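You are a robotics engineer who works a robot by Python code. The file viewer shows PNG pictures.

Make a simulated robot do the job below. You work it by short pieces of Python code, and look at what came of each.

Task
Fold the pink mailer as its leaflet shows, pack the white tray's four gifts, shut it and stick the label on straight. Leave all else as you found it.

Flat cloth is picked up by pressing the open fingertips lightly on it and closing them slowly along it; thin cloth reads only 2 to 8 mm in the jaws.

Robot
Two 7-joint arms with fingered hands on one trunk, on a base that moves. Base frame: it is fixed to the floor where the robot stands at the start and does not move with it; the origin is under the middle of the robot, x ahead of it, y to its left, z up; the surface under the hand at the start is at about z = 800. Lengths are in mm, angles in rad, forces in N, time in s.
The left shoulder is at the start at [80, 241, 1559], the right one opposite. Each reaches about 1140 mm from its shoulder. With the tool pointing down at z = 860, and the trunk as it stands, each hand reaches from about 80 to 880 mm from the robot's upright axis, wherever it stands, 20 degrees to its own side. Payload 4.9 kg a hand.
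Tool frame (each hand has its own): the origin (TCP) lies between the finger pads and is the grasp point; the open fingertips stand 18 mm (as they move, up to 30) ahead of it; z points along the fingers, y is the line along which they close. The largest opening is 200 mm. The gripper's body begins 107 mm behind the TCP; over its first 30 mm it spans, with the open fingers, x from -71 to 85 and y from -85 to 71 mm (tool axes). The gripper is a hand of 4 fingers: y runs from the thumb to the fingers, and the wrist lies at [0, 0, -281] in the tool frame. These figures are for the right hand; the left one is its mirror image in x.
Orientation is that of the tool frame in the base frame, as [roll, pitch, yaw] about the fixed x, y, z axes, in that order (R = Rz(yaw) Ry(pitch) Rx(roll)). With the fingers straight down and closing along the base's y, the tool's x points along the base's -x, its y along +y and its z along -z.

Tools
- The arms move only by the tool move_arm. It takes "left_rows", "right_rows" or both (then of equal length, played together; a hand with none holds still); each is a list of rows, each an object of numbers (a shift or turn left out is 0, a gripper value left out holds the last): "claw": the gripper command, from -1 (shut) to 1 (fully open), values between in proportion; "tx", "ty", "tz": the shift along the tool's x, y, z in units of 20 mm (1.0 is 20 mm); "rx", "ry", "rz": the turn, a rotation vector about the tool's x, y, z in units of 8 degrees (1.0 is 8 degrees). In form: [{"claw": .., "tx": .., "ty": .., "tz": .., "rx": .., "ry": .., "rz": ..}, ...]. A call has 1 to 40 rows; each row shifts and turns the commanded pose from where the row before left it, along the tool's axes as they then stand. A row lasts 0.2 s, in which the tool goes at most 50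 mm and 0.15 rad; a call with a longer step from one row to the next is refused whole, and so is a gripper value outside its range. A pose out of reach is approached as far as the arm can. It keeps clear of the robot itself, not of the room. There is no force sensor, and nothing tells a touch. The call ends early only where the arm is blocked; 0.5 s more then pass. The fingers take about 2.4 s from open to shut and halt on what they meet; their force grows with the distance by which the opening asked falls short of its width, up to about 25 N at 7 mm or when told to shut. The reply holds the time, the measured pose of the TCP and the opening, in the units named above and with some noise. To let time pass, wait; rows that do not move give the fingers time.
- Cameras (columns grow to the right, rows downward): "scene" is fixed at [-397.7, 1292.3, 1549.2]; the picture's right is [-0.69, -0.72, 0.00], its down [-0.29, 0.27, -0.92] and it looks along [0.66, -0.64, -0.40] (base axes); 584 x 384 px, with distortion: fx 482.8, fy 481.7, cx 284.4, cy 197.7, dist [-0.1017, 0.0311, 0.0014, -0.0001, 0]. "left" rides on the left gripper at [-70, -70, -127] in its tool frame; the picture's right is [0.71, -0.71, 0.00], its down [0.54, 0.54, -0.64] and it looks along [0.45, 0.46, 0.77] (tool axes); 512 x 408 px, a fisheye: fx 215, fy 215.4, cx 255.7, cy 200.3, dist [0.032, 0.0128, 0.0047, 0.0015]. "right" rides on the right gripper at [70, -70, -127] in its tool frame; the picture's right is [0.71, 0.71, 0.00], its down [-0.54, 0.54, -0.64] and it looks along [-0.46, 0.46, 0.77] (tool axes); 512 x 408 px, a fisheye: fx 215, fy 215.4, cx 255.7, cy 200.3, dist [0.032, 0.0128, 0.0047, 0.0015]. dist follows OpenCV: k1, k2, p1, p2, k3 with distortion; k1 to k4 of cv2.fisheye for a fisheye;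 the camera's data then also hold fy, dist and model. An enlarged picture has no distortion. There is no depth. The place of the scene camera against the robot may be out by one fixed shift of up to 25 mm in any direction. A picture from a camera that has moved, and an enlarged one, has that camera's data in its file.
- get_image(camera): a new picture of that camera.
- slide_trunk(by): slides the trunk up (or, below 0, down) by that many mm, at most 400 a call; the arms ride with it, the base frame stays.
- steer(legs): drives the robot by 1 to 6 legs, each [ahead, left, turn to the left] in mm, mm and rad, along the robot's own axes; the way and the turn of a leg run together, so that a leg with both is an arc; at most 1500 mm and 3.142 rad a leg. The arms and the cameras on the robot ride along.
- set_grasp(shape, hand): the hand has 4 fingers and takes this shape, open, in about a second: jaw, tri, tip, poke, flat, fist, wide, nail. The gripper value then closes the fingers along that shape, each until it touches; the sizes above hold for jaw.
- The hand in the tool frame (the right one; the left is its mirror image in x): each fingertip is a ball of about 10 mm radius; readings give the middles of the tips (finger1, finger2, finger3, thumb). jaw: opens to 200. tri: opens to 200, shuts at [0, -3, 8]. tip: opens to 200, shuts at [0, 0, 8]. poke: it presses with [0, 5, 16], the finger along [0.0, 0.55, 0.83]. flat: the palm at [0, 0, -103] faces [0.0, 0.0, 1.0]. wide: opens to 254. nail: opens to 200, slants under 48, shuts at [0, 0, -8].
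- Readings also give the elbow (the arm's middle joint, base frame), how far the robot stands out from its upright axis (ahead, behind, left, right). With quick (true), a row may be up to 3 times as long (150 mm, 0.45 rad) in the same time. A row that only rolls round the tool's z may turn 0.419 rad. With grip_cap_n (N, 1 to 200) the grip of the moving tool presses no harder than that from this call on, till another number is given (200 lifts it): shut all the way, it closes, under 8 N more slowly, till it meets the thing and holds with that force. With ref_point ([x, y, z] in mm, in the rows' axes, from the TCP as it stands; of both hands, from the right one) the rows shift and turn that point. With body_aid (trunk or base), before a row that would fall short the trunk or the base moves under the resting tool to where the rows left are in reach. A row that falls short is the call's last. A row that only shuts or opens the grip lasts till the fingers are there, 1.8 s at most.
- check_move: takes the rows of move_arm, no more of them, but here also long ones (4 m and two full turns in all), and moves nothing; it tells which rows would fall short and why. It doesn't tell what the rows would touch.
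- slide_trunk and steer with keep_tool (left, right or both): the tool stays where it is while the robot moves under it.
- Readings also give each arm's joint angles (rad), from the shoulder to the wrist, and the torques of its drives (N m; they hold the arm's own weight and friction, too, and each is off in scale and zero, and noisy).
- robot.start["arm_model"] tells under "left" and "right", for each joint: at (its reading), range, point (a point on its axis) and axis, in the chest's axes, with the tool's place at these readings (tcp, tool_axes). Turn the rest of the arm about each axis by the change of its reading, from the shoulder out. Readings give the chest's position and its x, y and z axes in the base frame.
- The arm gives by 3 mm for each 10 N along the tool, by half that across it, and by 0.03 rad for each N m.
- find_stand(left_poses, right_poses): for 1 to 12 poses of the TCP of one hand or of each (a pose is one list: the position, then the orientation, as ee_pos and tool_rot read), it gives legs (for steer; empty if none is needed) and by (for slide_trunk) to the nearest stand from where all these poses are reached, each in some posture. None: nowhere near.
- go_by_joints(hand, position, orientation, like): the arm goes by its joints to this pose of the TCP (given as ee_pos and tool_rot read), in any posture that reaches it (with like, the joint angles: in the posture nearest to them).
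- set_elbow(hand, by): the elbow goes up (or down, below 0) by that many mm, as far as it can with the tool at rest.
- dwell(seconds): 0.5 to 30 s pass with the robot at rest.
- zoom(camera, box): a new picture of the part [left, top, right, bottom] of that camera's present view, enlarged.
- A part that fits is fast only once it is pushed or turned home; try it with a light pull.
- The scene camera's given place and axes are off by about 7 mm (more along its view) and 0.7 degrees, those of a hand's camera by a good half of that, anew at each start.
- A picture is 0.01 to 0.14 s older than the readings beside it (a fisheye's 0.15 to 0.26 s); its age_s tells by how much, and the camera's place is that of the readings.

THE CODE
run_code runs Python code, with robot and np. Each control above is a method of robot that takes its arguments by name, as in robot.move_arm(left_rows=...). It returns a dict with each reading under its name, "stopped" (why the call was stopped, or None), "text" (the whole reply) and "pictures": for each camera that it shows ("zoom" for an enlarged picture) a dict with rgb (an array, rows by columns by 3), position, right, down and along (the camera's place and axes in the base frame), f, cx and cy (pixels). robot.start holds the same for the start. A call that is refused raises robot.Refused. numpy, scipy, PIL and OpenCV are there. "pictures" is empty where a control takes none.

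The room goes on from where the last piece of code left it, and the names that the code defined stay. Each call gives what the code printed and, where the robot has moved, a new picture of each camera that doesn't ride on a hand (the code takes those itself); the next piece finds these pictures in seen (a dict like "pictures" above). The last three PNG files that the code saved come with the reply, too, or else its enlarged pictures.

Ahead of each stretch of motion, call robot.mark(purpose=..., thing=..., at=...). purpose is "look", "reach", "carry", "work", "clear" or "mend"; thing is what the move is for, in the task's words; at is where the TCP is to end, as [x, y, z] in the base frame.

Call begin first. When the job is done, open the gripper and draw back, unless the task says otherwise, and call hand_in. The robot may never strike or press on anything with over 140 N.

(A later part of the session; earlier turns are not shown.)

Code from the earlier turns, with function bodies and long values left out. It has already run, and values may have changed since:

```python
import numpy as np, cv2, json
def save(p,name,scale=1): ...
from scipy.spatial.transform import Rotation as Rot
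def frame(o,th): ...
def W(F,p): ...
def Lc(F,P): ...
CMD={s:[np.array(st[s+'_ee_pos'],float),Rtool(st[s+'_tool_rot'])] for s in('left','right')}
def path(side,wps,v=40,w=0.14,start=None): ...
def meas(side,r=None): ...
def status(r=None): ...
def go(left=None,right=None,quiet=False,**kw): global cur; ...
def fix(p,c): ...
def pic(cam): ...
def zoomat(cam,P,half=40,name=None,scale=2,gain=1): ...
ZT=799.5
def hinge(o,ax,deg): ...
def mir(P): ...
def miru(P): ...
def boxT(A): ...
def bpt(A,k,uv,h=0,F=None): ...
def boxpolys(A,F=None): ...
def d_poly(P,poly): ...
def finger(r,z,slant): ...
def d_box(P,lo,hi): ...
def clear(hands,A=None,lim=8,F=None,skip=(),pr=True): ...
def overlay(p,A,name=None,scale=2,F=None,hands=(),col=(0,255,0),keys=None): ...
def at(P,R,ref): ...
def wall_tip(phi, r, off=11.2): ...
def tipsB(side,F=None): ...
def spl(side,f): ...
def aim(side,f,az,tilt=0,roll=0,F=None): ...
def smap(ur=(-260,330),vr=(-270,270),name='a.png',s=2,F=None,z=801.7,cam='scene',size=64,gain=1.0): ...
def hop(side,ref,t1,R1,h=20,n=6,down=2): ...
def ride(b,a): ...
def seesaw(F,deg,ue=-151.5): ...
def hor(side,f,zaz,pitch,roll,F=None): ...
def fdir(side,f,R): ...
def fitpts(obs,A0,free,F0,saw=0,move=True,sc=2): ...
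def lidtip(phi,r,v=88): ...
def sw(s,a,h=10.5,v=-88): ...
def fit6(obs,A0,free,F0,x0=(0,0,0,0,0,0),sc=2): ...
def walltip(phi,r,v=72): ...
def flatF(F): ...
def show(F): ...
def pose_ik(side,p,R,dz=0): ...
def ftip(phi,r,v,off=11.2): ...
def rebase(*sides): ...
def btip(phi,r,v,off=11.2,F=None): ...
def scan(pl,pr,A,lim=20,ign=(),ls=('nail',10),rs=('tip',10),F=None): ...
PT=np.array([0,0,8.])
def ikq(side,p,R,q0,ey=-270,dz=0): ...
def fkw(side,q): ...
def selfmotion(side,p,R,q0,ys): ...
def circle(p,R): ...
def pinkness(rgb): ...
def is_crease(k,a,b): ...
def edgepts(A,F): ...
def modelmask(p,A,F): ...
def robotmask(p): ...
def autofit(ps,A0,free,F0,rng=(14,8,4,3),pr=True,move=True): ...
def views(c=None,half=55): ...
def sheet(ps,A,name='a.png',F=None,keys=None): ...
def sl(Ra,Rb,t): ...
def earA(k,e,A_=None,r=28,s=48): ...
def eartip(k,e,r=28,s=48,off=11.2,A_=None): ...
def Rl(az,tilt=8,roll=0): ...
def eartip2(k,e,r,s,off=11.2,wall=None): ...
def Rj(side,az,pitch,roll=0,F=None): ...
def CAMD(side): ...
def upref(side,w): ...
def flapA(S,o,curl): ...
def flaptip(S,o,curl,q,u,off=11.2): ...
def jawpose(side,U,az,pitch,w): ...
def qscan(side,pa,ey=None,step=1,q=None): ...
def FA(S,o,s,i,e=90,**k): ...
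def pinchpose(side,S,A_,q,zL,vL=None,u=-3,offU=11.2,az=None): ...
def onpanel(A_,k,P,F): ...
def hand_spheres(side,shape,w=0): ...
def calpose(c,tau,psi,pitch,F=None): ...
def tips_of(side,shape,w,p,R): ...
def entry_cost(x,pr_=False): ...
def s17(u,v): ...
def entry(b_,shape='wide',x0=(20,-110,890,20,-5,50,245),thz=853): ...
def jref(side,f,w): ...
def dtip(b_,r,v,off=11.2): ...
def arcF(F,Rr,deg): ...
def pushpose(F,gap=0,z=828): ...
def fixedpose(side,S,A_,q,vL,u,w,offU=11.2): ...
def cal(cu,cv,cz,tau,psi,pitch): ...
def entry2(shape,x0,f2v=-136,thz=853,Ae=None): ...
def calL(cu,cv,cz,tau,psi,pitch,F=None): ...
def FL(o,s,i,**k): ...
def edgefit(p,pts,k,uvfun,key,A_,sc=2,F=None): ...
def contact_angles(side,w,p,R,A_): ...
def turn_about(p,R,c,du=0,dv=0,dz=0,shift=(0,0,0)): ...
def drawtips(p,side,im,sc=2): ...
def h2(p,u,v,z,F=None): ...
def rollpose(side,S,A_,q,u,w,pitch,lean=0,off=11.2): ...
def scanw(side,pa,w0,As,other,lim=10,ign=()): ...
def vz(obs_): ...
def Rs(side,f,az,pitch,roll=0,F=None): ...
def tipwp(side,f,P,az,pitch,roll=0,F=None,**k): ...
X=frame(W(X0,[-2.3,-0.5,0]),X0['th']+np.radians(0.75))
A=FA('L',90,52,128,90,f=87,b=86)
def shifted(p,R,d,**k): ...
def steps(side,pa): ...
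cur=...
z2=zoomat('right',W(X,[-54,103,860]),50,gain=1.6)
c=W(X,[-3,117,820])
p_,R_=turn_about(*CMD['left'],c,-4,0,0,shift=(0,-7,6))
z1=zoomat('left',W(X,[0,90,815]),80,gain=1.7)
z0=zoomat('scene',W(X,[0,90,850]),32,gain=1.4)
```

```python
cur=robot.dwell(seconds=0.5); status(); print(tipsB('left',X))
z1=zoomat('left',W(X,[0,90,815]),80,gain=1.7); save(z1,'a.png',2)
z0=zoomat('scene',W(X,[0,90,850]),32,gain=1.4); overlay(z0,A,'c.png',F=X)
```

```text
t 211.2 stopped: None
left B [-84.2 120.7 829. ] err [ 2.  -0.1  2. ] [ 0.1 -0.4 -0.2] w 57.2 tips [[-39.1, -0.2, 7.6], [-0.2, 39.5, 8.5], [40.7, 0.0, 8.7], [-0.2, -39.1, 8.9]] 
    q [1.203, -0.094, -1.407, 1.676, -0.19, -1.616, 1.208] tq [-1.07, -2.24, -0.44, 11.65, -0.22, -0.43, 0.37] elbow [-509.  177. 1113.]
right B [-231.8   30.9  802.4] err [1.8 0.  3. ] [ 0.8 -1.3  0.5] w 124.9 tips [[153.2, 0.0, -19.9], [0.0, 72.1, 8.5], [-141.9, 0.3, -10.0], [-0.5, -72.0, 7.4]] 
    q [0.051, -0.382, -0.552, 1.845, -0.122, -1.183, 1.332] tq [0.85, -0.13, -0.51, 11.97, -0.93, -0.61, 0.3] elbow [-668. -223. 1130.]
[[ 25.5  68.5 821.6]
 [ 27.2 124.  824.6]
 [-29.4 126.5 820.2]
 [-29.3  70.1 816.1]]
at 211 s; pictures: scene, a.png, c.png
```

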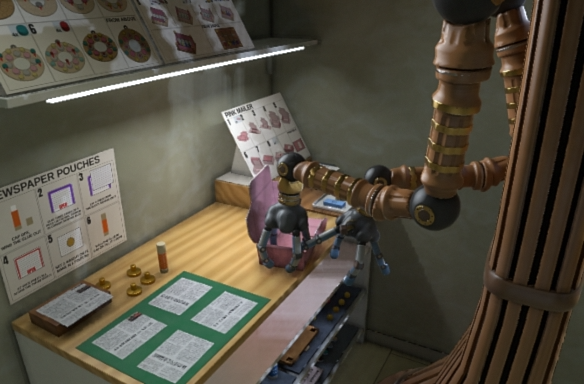

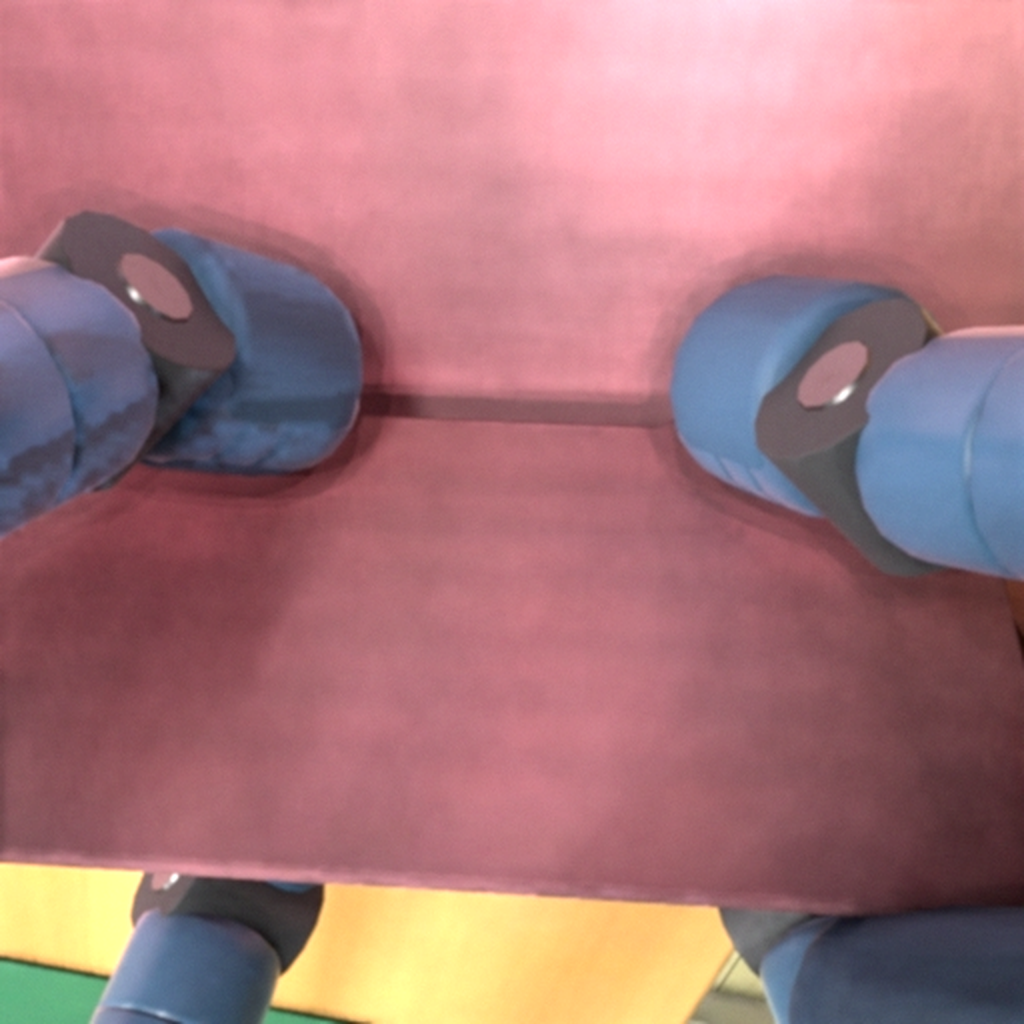

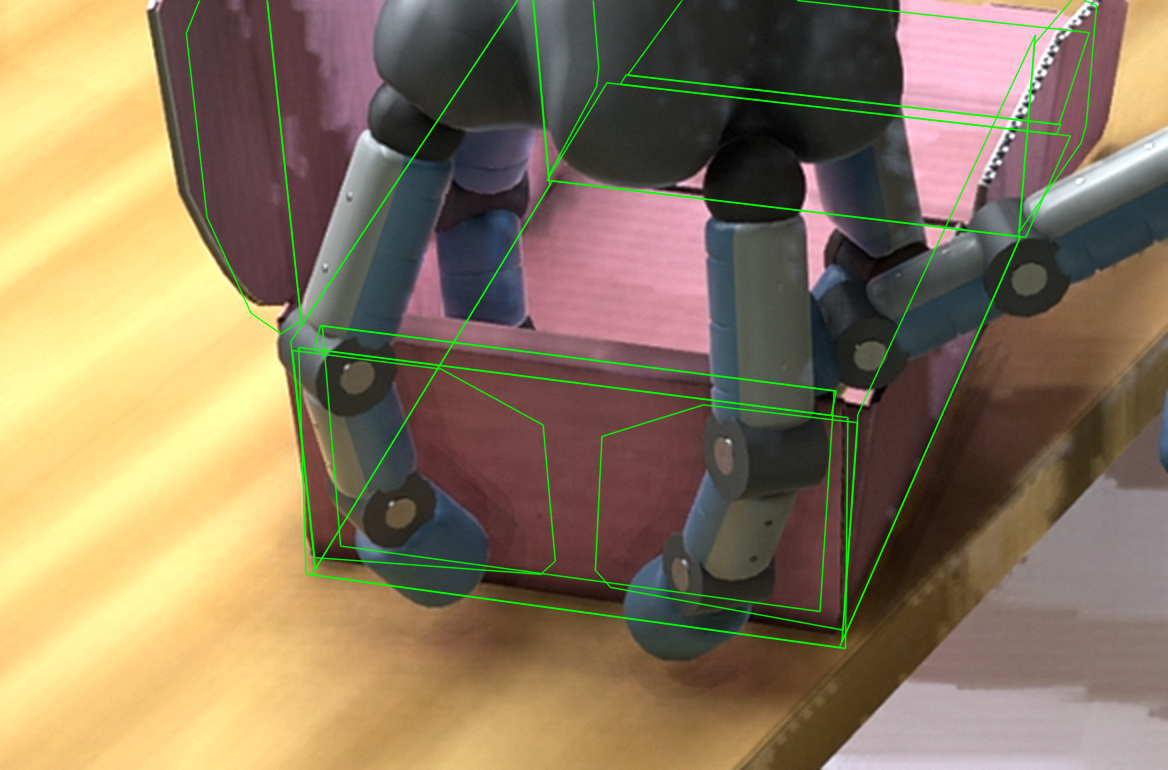

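```python
X=frame(W(X,[0,-5.5,0]),X['th'])
A.update(f=81,b=82)
def pinchwp(side,S,u,z,pitch,lean,v=105.5,**k):
    sg=1 if S=='L' else -1
    R=Rot.from_rotvec(X['R']@np.array([0,1.,0])*np.radians(-lean)).as_matrix()@Rj(side,-90*sg,pitch)
    return dict(p=at(W(X,[u,sg*v,ZT+z]),R,PT),R=R,ref=PT,**k)
print(tipsB('left',X),tipsB('right',X)[0])
wa=pinchwp('left','L',1,28,90,4,104.5,g0=58,g=32,n=2); wb=pinchwp('left','L',4,47,90,3,105.5,g0=32,g=21,n=2)
pl_=path('left',[wa,wb])
for p_,R_,g in pl_:
    w=(g+1)*100; print(w,tips_of('left','jaw',w,p_,R_),[x for x in clear([('left','jaw',w,p_,R_),('right','tip',125,*meas('right'))],A,lim=10,pr=False) if not x[1].startswith('r:') and x[2] not in('iL','sL','oL','eFL','eBL')])
robot.mark(purpose='mend',thing='mailer left inner wall',at=pl_[-1][0].tolist())
go(pl_,None)
print(tipsB('left',X))
z1=zoomat('left',W(X,[0,95,815]),80,gain=1.7); save(z1,'a.png',2)
z0=zoomat('scene',W(X,[0,90,850]),32,gain=1.4); overlay(z0,A,'c.png',F=X)
```

```text
[[ 25.5  74.  821.6]
 [ 27.2 129.5 824.6]
 [-29.4 132.  820.2]
 [-29.3  75.6 816.1]] [-43.2 111.7 872.3]
44.99999999999999 {'f1': array([ 21.6,  80.6, 824.1]), 'f2': array([ 22. , 126.5, 825.7]), 'f3': array([-23.9, 127. , 822.5]), 'th': array([-24.3,  81.1, 820.9])} [(7.1, 'f3.mid', 'f1.tip'), (9.1, 'l:th.tip', 'base')]
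32.00000000000001 {'f1': array([ 19.3,  86.1, 828.8]), 'f2': array([ 19.3, 122.9, 828.8]), 'f3': array([-17.3, 122.9, 826.2]), 'th': array([-17.3,  86.1, 826.2])} [(7.8, 'f3.mid', 'f1.tip')]
26.5 {'f1': array([ 18.9,  88.6, 838. ]), 'f2': array([ 18.9, 121.4, 838. ]), 'f3': array([-13.9, 121.4, 836. ]), 'th': array([-13.9,  88.6, 836. ])} [(10.4, 'f3.mid', 'f1.tip')]
20.999999999999996 {'f1': array([ 18.5,  91. , 847.3]), 'f2': array([ 18.5, 120. , 847.3]), 'f3': array([-10.5, 120. , 845.7]), 'th': array([-10.5,  91. , 845.7])} [(15.7, 'f3.mid', 'f1.tip')]
t 212.5 stopped: None
left B [-77.3 125.  856. ] err [ 2.4 -0.5  1.5] [ 0.1 -0.8 -0.1] w 43.0 tips [[-28.7, -1.3, 6.9], [-0.3, 16.8, 4.6], [16.6, 0.2, 5.4], [-0.3, -30.5, 6.9]] 
    q [1.216, -0.096, -1.372, 1.747, -0.12, -1.663, 1.175] tq [-1.8, -1.71, -0.66, 12.82, -0.05, -0.14, 0.4] elbow [-506.  183. 1111.]
right B [-231.9   31.   802.4] err [1.8 0.2 3. ] [ 0.6 -1.3  0.6] w 124.9 tips [[153.2, 0.0, -19.9], [0.0, 72.1, 8.5], [-141.9, 0.3, -10.0], [-0.5, -72.0, 7.4]] 
    q [0.051, -0.382, -0.552, 1.845, -0.122, -1.183, 1.332] tq [1.36, 0.28, -0.76, 12.2, -0.89, -0.62, 0.42] elbow [-668. -223. 1130.]
[[ 25.5  83.2 850.5]
 [ 18.2 116.1 852.2]
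 [ -5.4 116.3 849.8]
 [-15.1  82.7 847.7]]
at 213 s; pictures: scene, a.png, c.png
```

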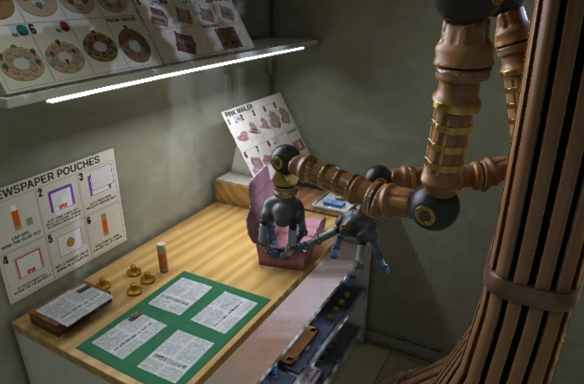

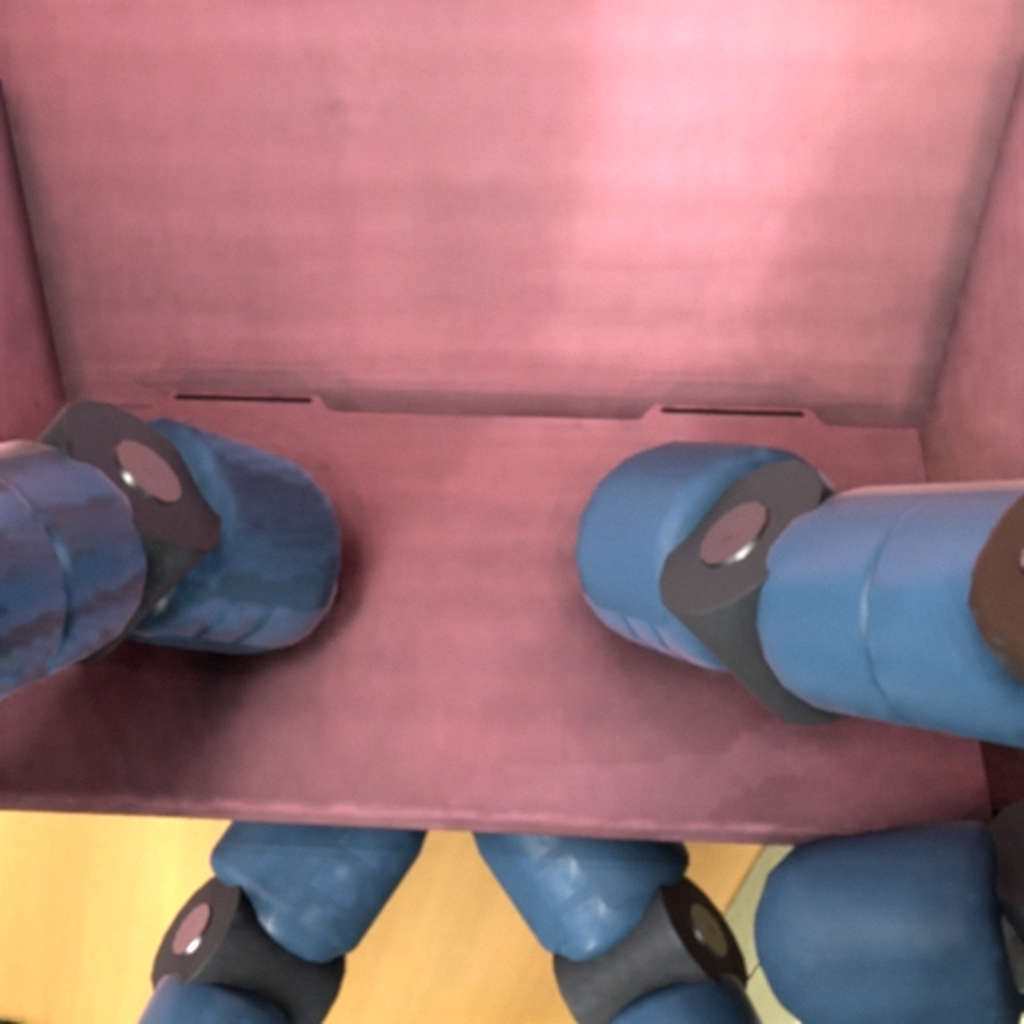

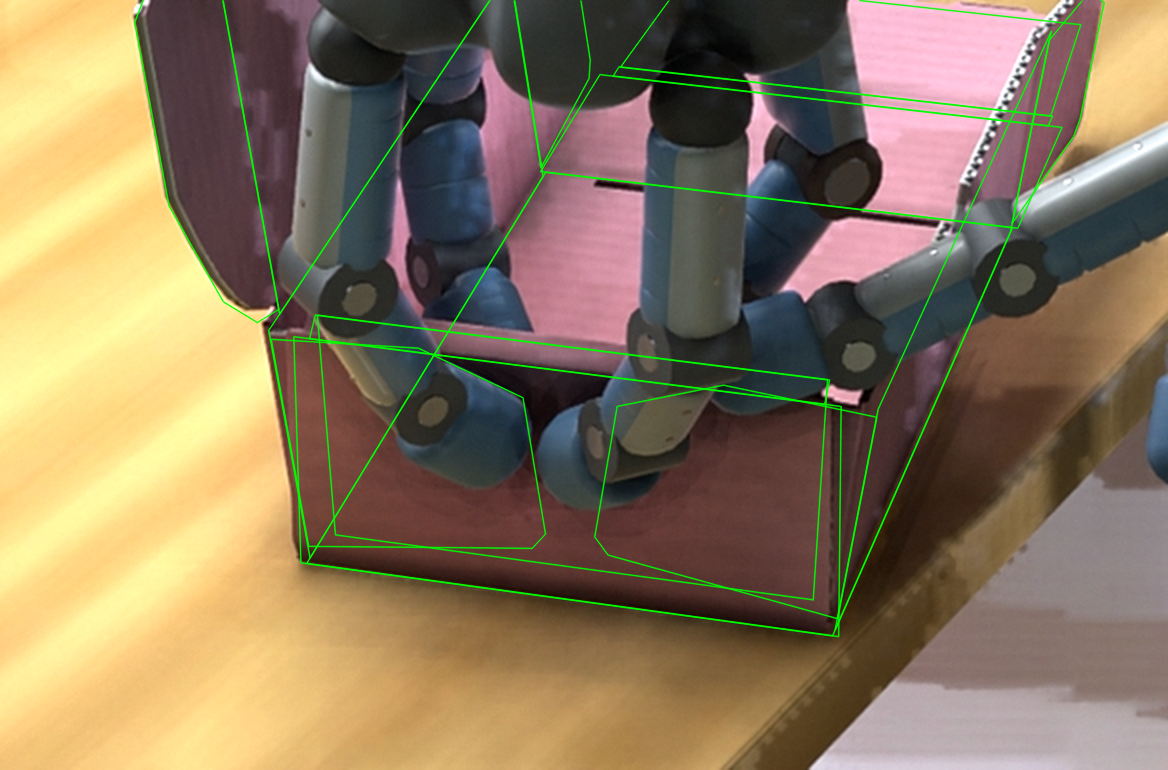

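```python
wc=pinchwp('left','L',5,40,90,3,104,g=0,n=4)
robot.mark(purpose='work',thing='mailer left tabs into slots',at=wc['p'].tolist())
go(path('left',[wc,dict(n=1)]),None)
print(tipsB('left',X)); print([l for l in cur['text'].split('\n') if not l.startswith(('left_','right_'))])
z1=zoomat('left',W(X,[0,95,815]),80,gain=1.7); save(z1,'a.png',2)
z0=zoomat('scene',W(X,[0,90,850]),32,gain=1.4); save(z0,'c.png',2)
```

```text
t 214.1 stopped: None
left B [-76.7 125.8 850.6] err [1.7 1.5 3.1] [ 0.1 -0.8 -0.1] w 34.8 tips [[-19.9, -0.9, 3.0], [0.2, 10.8, 3.2], [10.8, -0.3, 3.6], [0.4, -23.2, 4.8]] 
    q [1.225, -0.077, -1.398, 1.731, -0.103, -1.653, 1.196] tq [-2.65, -3.82, -1.29, 9.22, 1.14, 0.68, 0.46] elbow [-503.  187. 1115.]
right B [-233.5   31.4  801.6] err [0.1 0.6 2.2] [ 0.6 -1.1  0.4] w 124.9 tips [[152.6, 0.1, -20.0], [0.0, 72.1, 8.5], [-141.9, 0.3, -10.0], [-0.5, -72.0, 7.4]] 
    q [0.052, -0.379, -0.552, 1.841, -0.122, -1.187, 1.335] tq [1.23, -0.02, -1.04, 12.96, -0.66, -0.17, 0.26] elbow [-664. -223. 1131.]
[[ 20.2  90.3 848.5]
 [ 14.3 112.8 847.9]
 [ -1.  112.4 846.5]
 [ -9.8  88.9 844.7]]
['time: 214.1', "left joints allow a turn about the tool's z of: [4.189, -2.618]", 'trunk travel left (down, up): [-577.0, 263.0]', 'robot x, y, heading: [-3.9, 180.0, 0.282]', 'stands out: [607.0, 300.0, 342.0, 322.0]', 'chest position: [-0.8, 181.2, 1558.6]', 'chest axes: [[0.9607, 0.2774, -0.0009], [-0.2774, 0.9607, -0.0005], [0.0007, 0.0007, 1.0]]']
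at 214 s; pictures: scene, a.png, c.png
```

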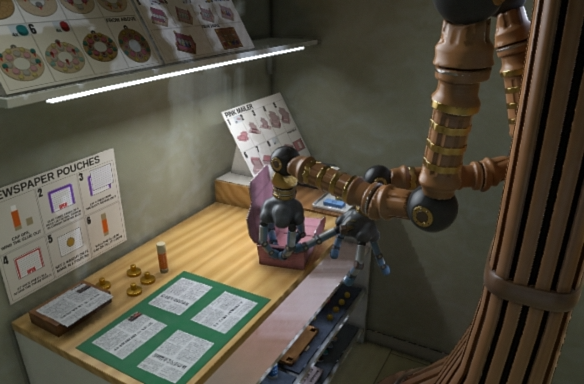

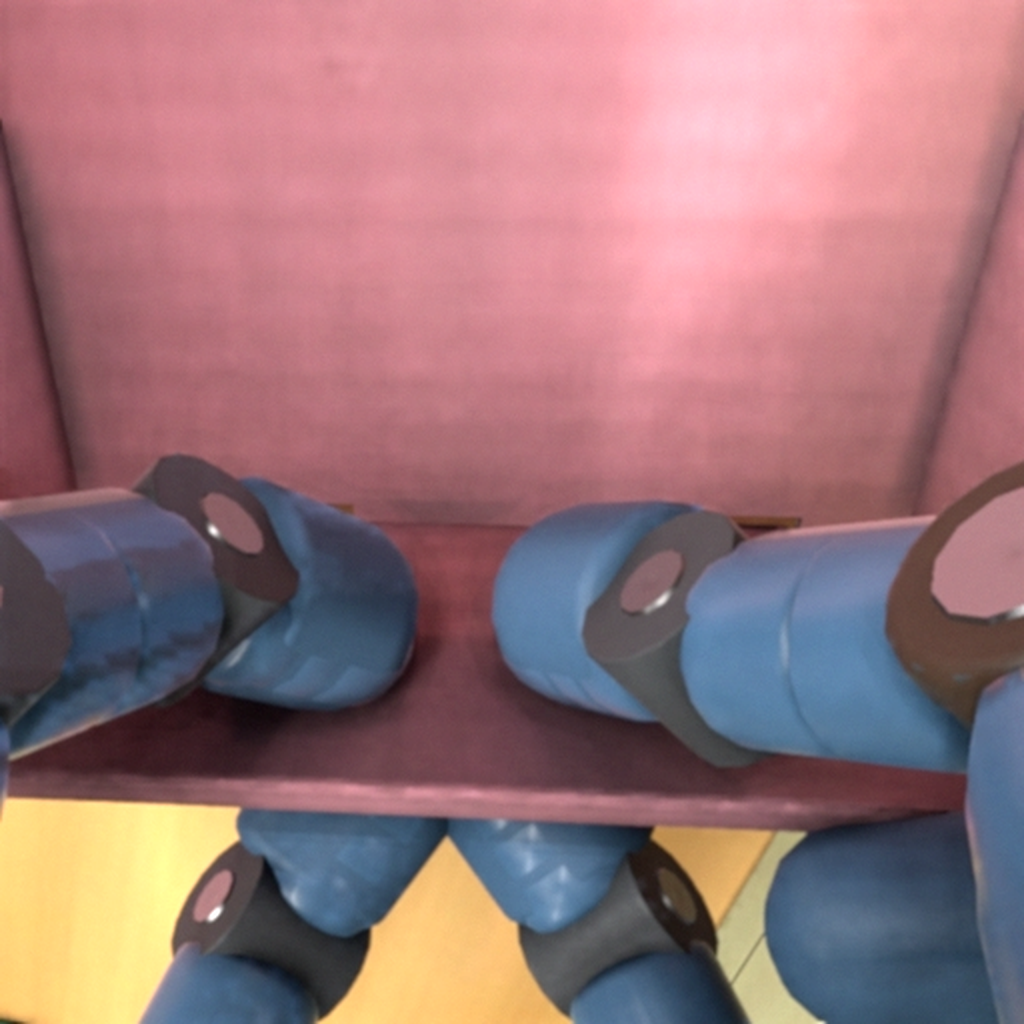

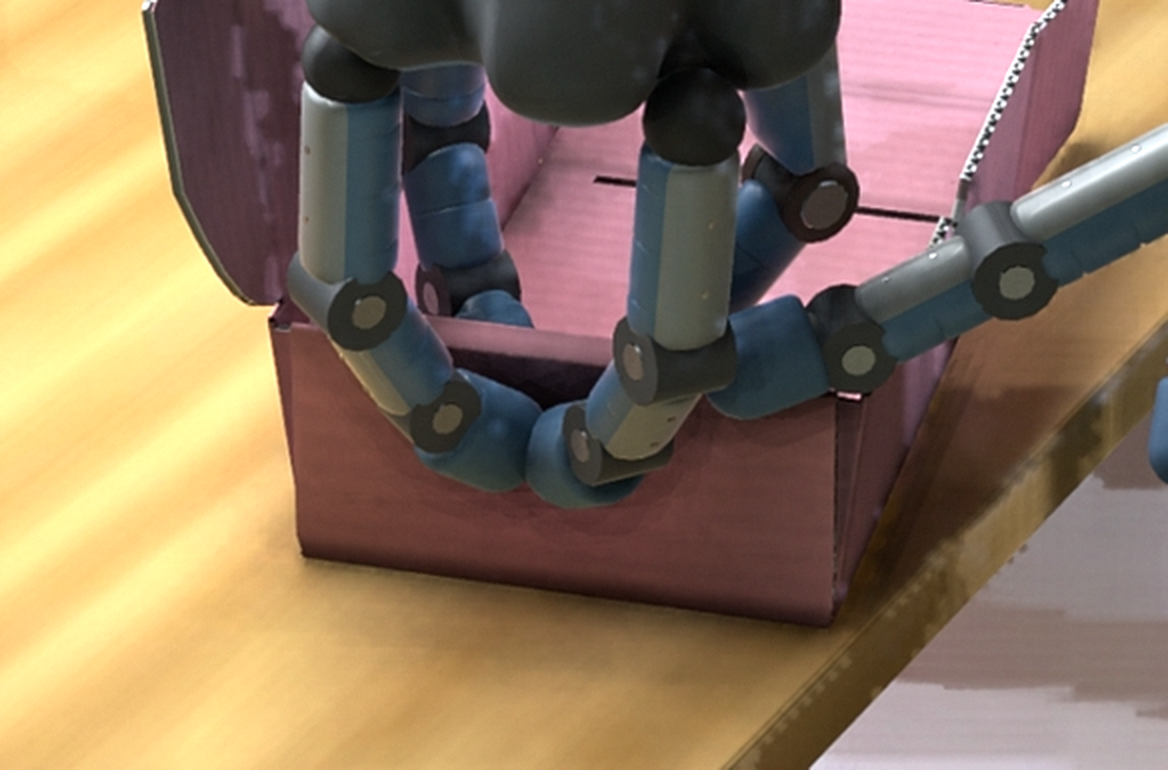

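```python
z3=zoomat('left',W(X,[-42,100,802]),20,gain=1.8); save(z3,'a.png',2)
z4=zoomat('left',W(X,[20,100,802]),20,gain=1.8); save(z4,'b.png',2)
z0=zoomat('scene',W(X,[55,106,862]),12,gain=1.8); save(z0,'c.png',2)
print(Lc(X,z3['position']))
```

```text
[ -0.57512022   4.28109398 972.21123353]
at 214 s; pictures: a.png, b.png, c.png
```

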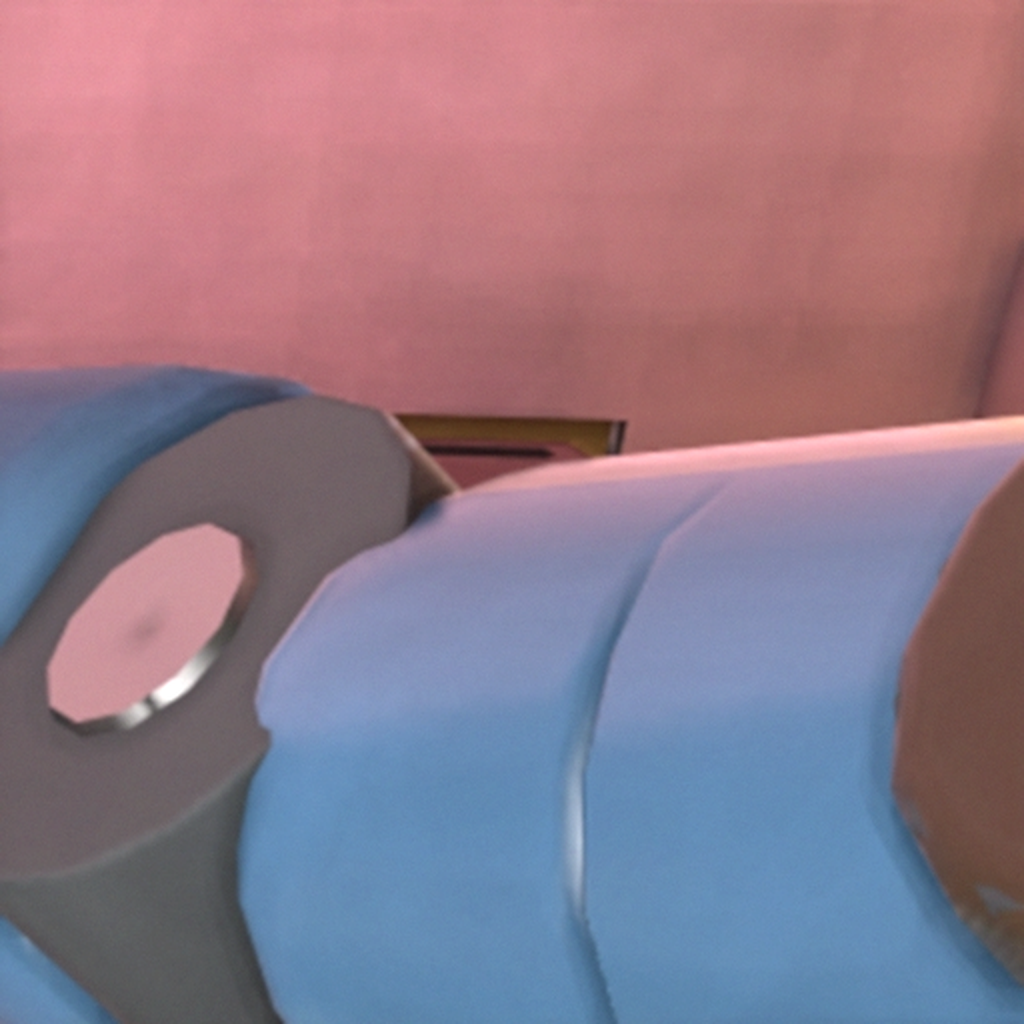

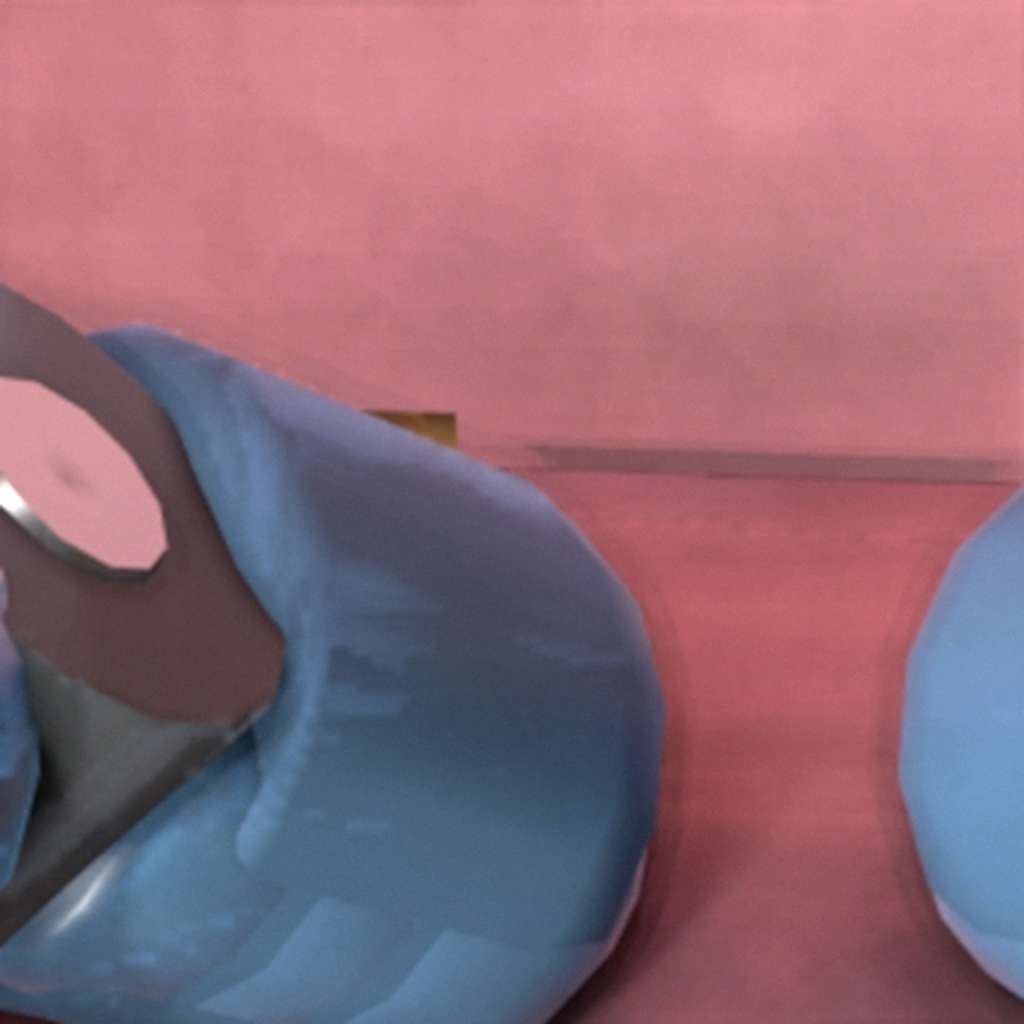

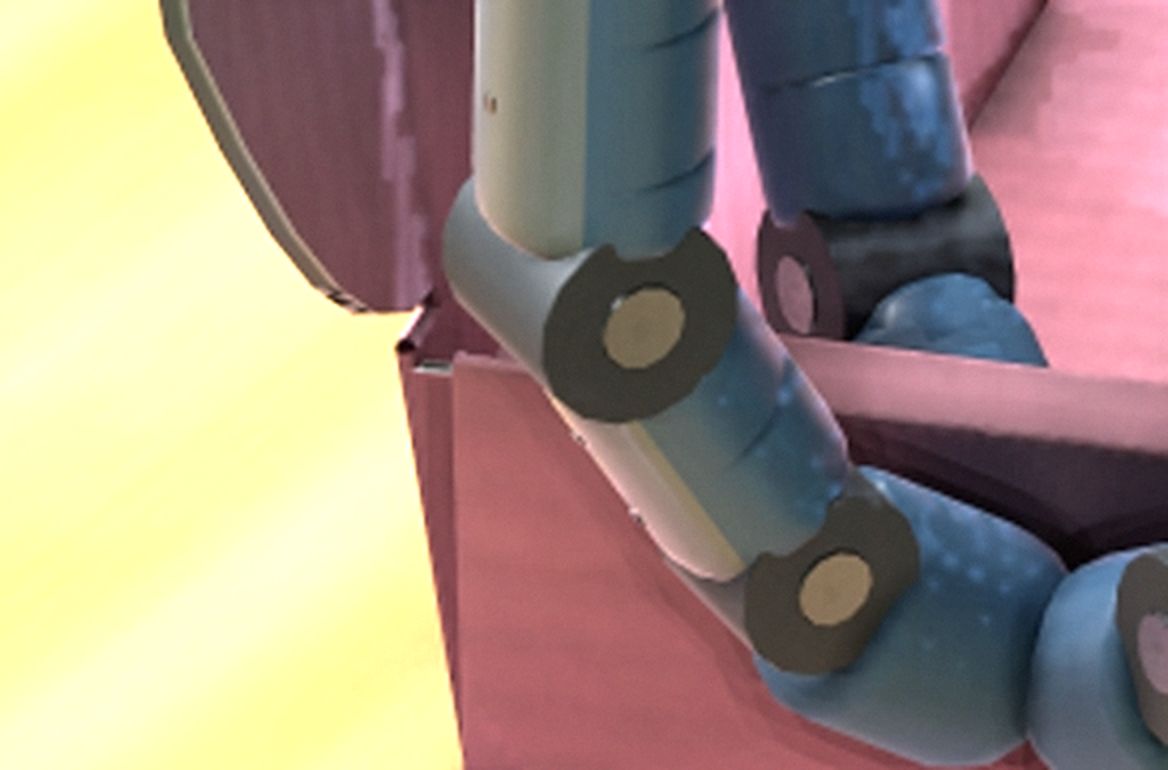

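```python
c=W(X,[5,112,848])
p_,R_=turn_about(*CMD['left'],c,5,0,0,shift=(0,0,-12))
robot.mark(purpose='work',thing='mailer left tabs into slots',at=p_.tolist())
go(path('left',[dict(p=p_,R=R_,n=5)]),None)
print(tipsB('left',X)); print([l for l in cur['text'].split('\n') if not l.startswith(('left_','right_'))])
z3=zoomat('left',W(X,[-42,100,802]),20,gain=1.8); save(z3,'a.png',2)
z1=zoomat('left',W(X,[0,95,815]),80,gain=1.7); save(z1,'b.png',2)
z0=zoomat('scene',W(X,[55,106,862]),12,gain=1.8); save(z0,'c.png',2)
```

```text
t 215.5 stopped: None
left B [-75.8 124.1 846.8] err [ 2.6 -0.3 12. ] [-0.3 -1.  -0.1] w 36.1 tips [[-16.8, -4.3, 2.4], [0.8, 10.0, 2.0], [11.1, 1.0, 1.5], [0.1, -19.4, 1.7]] 
    q [1.072, 0.098, -1.449, 1.688, -0.005, -1.691, 1.415] tq [-1.93, 0.11, 1.9, -0.42, 0.57, 0.5, 0.15] elbow [-475.  252. 1111.]
right B [-234.3   30.2  800.6] err [-0.7 -0.7  1.2] [ 0.5 -0.8  0.3] w 124.9 tips [[152.9, -0.1, -19.9], [0.0, 72.1, 8.5], [-141.9, 0.3, -10.0], [-0.5, -72.0, 7.4]] 
    q [0.054, -0.374, -0.555, 1.836, -0.122, -1.194, 1.339] tq [0.94, 0.65, -1.72, 13.39, -0.68, -0.34, 0.25] elbow [-664. -223. 1130.]
[[ 16.   88.4 843.9]
 [ 13.6 110.9 845.9]
 [ -0.  111.8 845.5]
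 [ -6.7  89.8 843.1]]
['time: 215.5', "left joints allow a turn about the tool's z of: [5.76, -1.571]", 'trunk travel left (down, up): [-577.0, 263.0]', 'robot x, y, heading: [-3.9, 180.0, 0.282]', 'stands out: [606.0, 300.0, 347.0, 323.0]', 'chest position: [-0.9, 179.4, 1557.5]', 'chest axes: [[0.9608, 0.2773, 0.0005], [-0.2773, 0.9608, -0.0001], [-0.0005, -0.0001, 1.0]]']
at 216 s; pictures: scene, a.png, b.png, c.png
```

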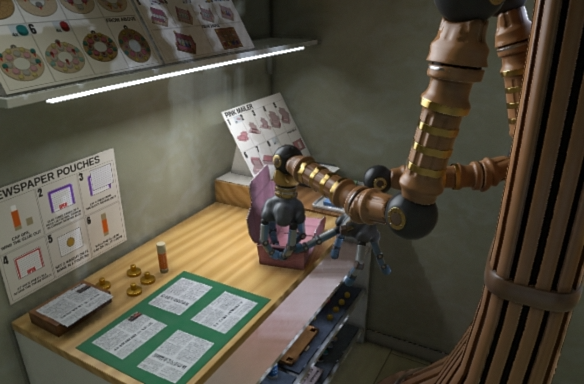

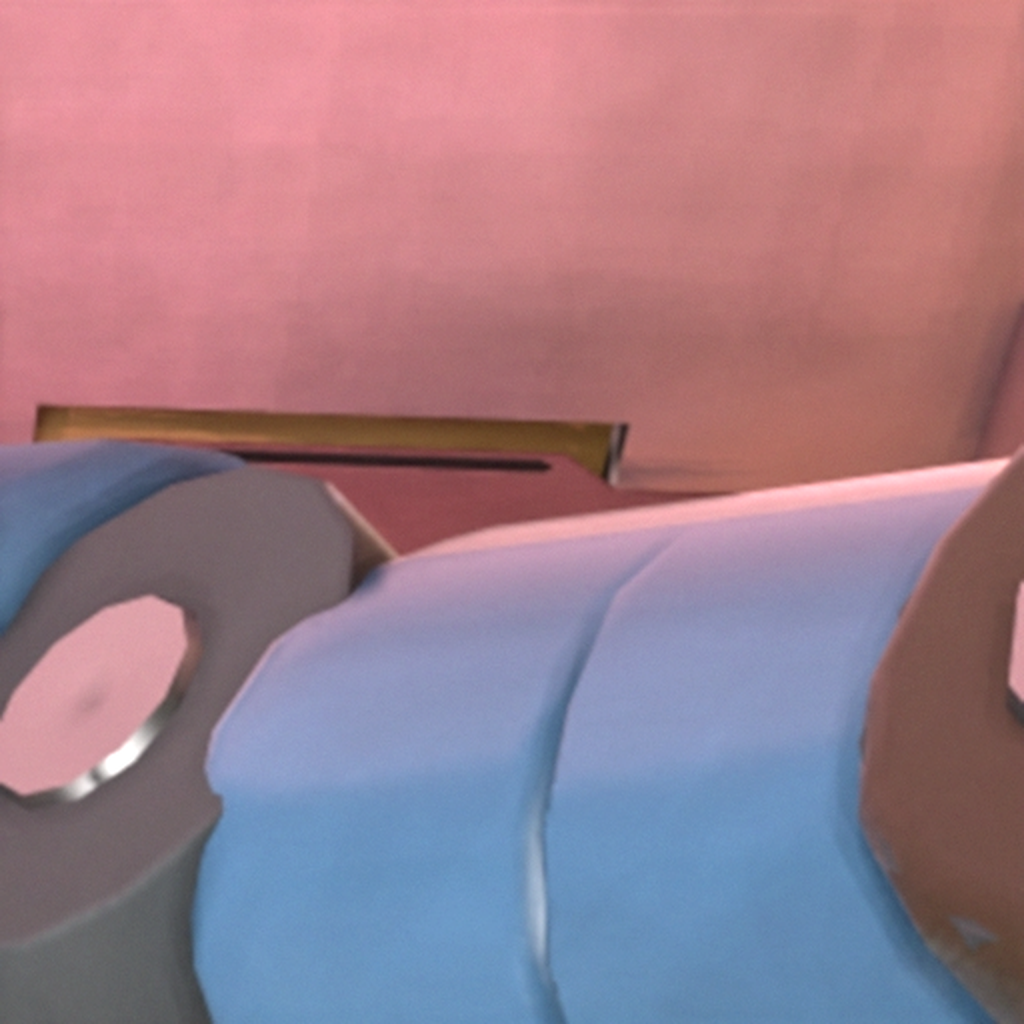

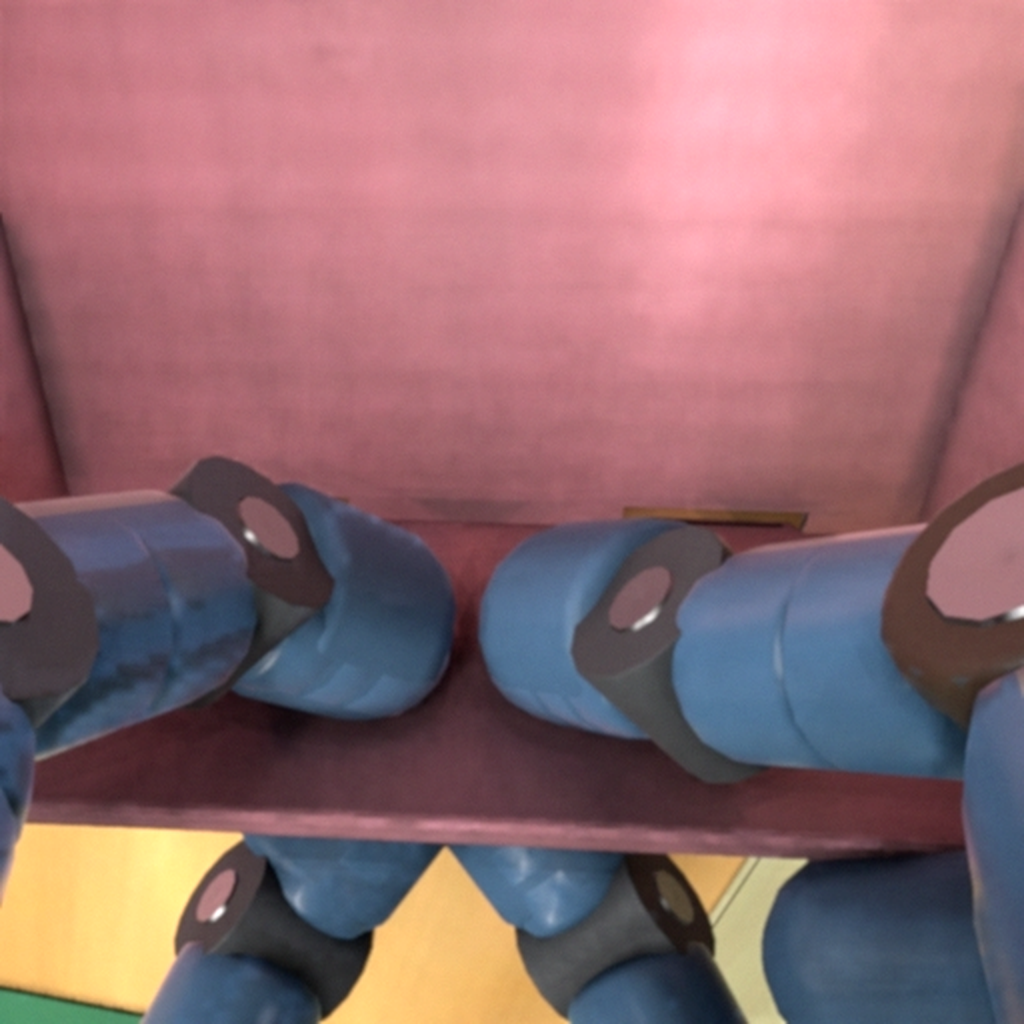

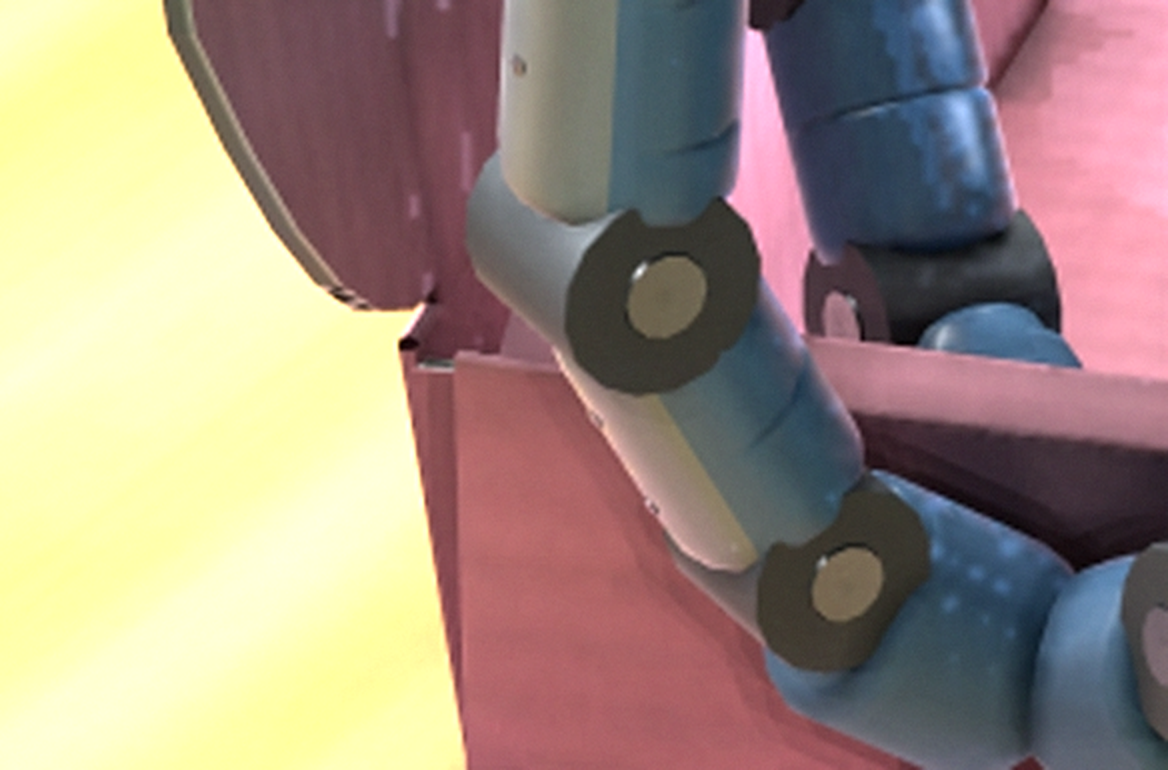

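```python
robot.mark(purpose='clear',thing='top of mailer left wall',at=tipwp('right','f1',(-92,82,92),25,72)['p'].tolist())
pl_=path('left',[shifted(*CMD['left'],(0,0,10),n=3)])
pr_=path('right',[tipwp('right','f1',(-56,106,84),25,72,n=2),tipwp('right','f1',(-92,82,92),25,72,n=1)])
go(pl_,pr_)
print(tipsB('left',X))
z2=zoomat('right',W(X,[-60,104,858]),22,gain=1.8); save(z2,'a.png',2); print(Lc(X,z2['position']))
z3=zoomat('right',W(X,[-30,104,840]),60,gain=1.8); save(z3,'b.png',2)
z0=zoomat('scene',W(X,[-62,104,862]),12,gain=1.8); save(z0,'c.png',2)
```

```text
t 217.3 stopped: None
left B [-76.1 122.6 848.2] err [ 2.2 -1.8  3.4] [-0.2 -0.7  0.3] w 35.7 tips [[-16.0, -5.2, 1.6], [0.8, 10.0, 2.0], [10.7, 0.4, 3.1], [0.5, -21.0, 2.4]] 
    q [1.058, 0.101, -1.442, 1.691, -0.002, -1.703, 1.426] tq [-1.42, 2.35, 1.7, 9.93, -0.03, 0.17, 0.19] elbow [-471.  256. 1114.]
right B [-270.9   -8.7  835.8] err [-1.4 -2.3  0.4] [ 0.  -0.1  0.3] w 125.0 tips [[146.3, 0.3, -12.9], [0.0, 72.1, 8.5], [-141.9, 0.3, -10.0], [-0.5, -72.0, 7.4]] 
    q [0.028, -0.506, -0.464, 2.012, -0.12, -1.25, 1.246] tq [0.35, -1.65, -2.3, 15.31, -0.3, 0.55, 0.22] elbow [-721. -231. 1149.]
[[ 14.1  87.  845.9]
 [ 12.9 109.6 847.2]
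 [ -0.8 109.9 845.3]
 [ -8.6  87.5 843.7]]
[-225.19158746   98.80680131  976.66608409]
at 217 s; pictures: scene, a.png, b.png, c.png
```

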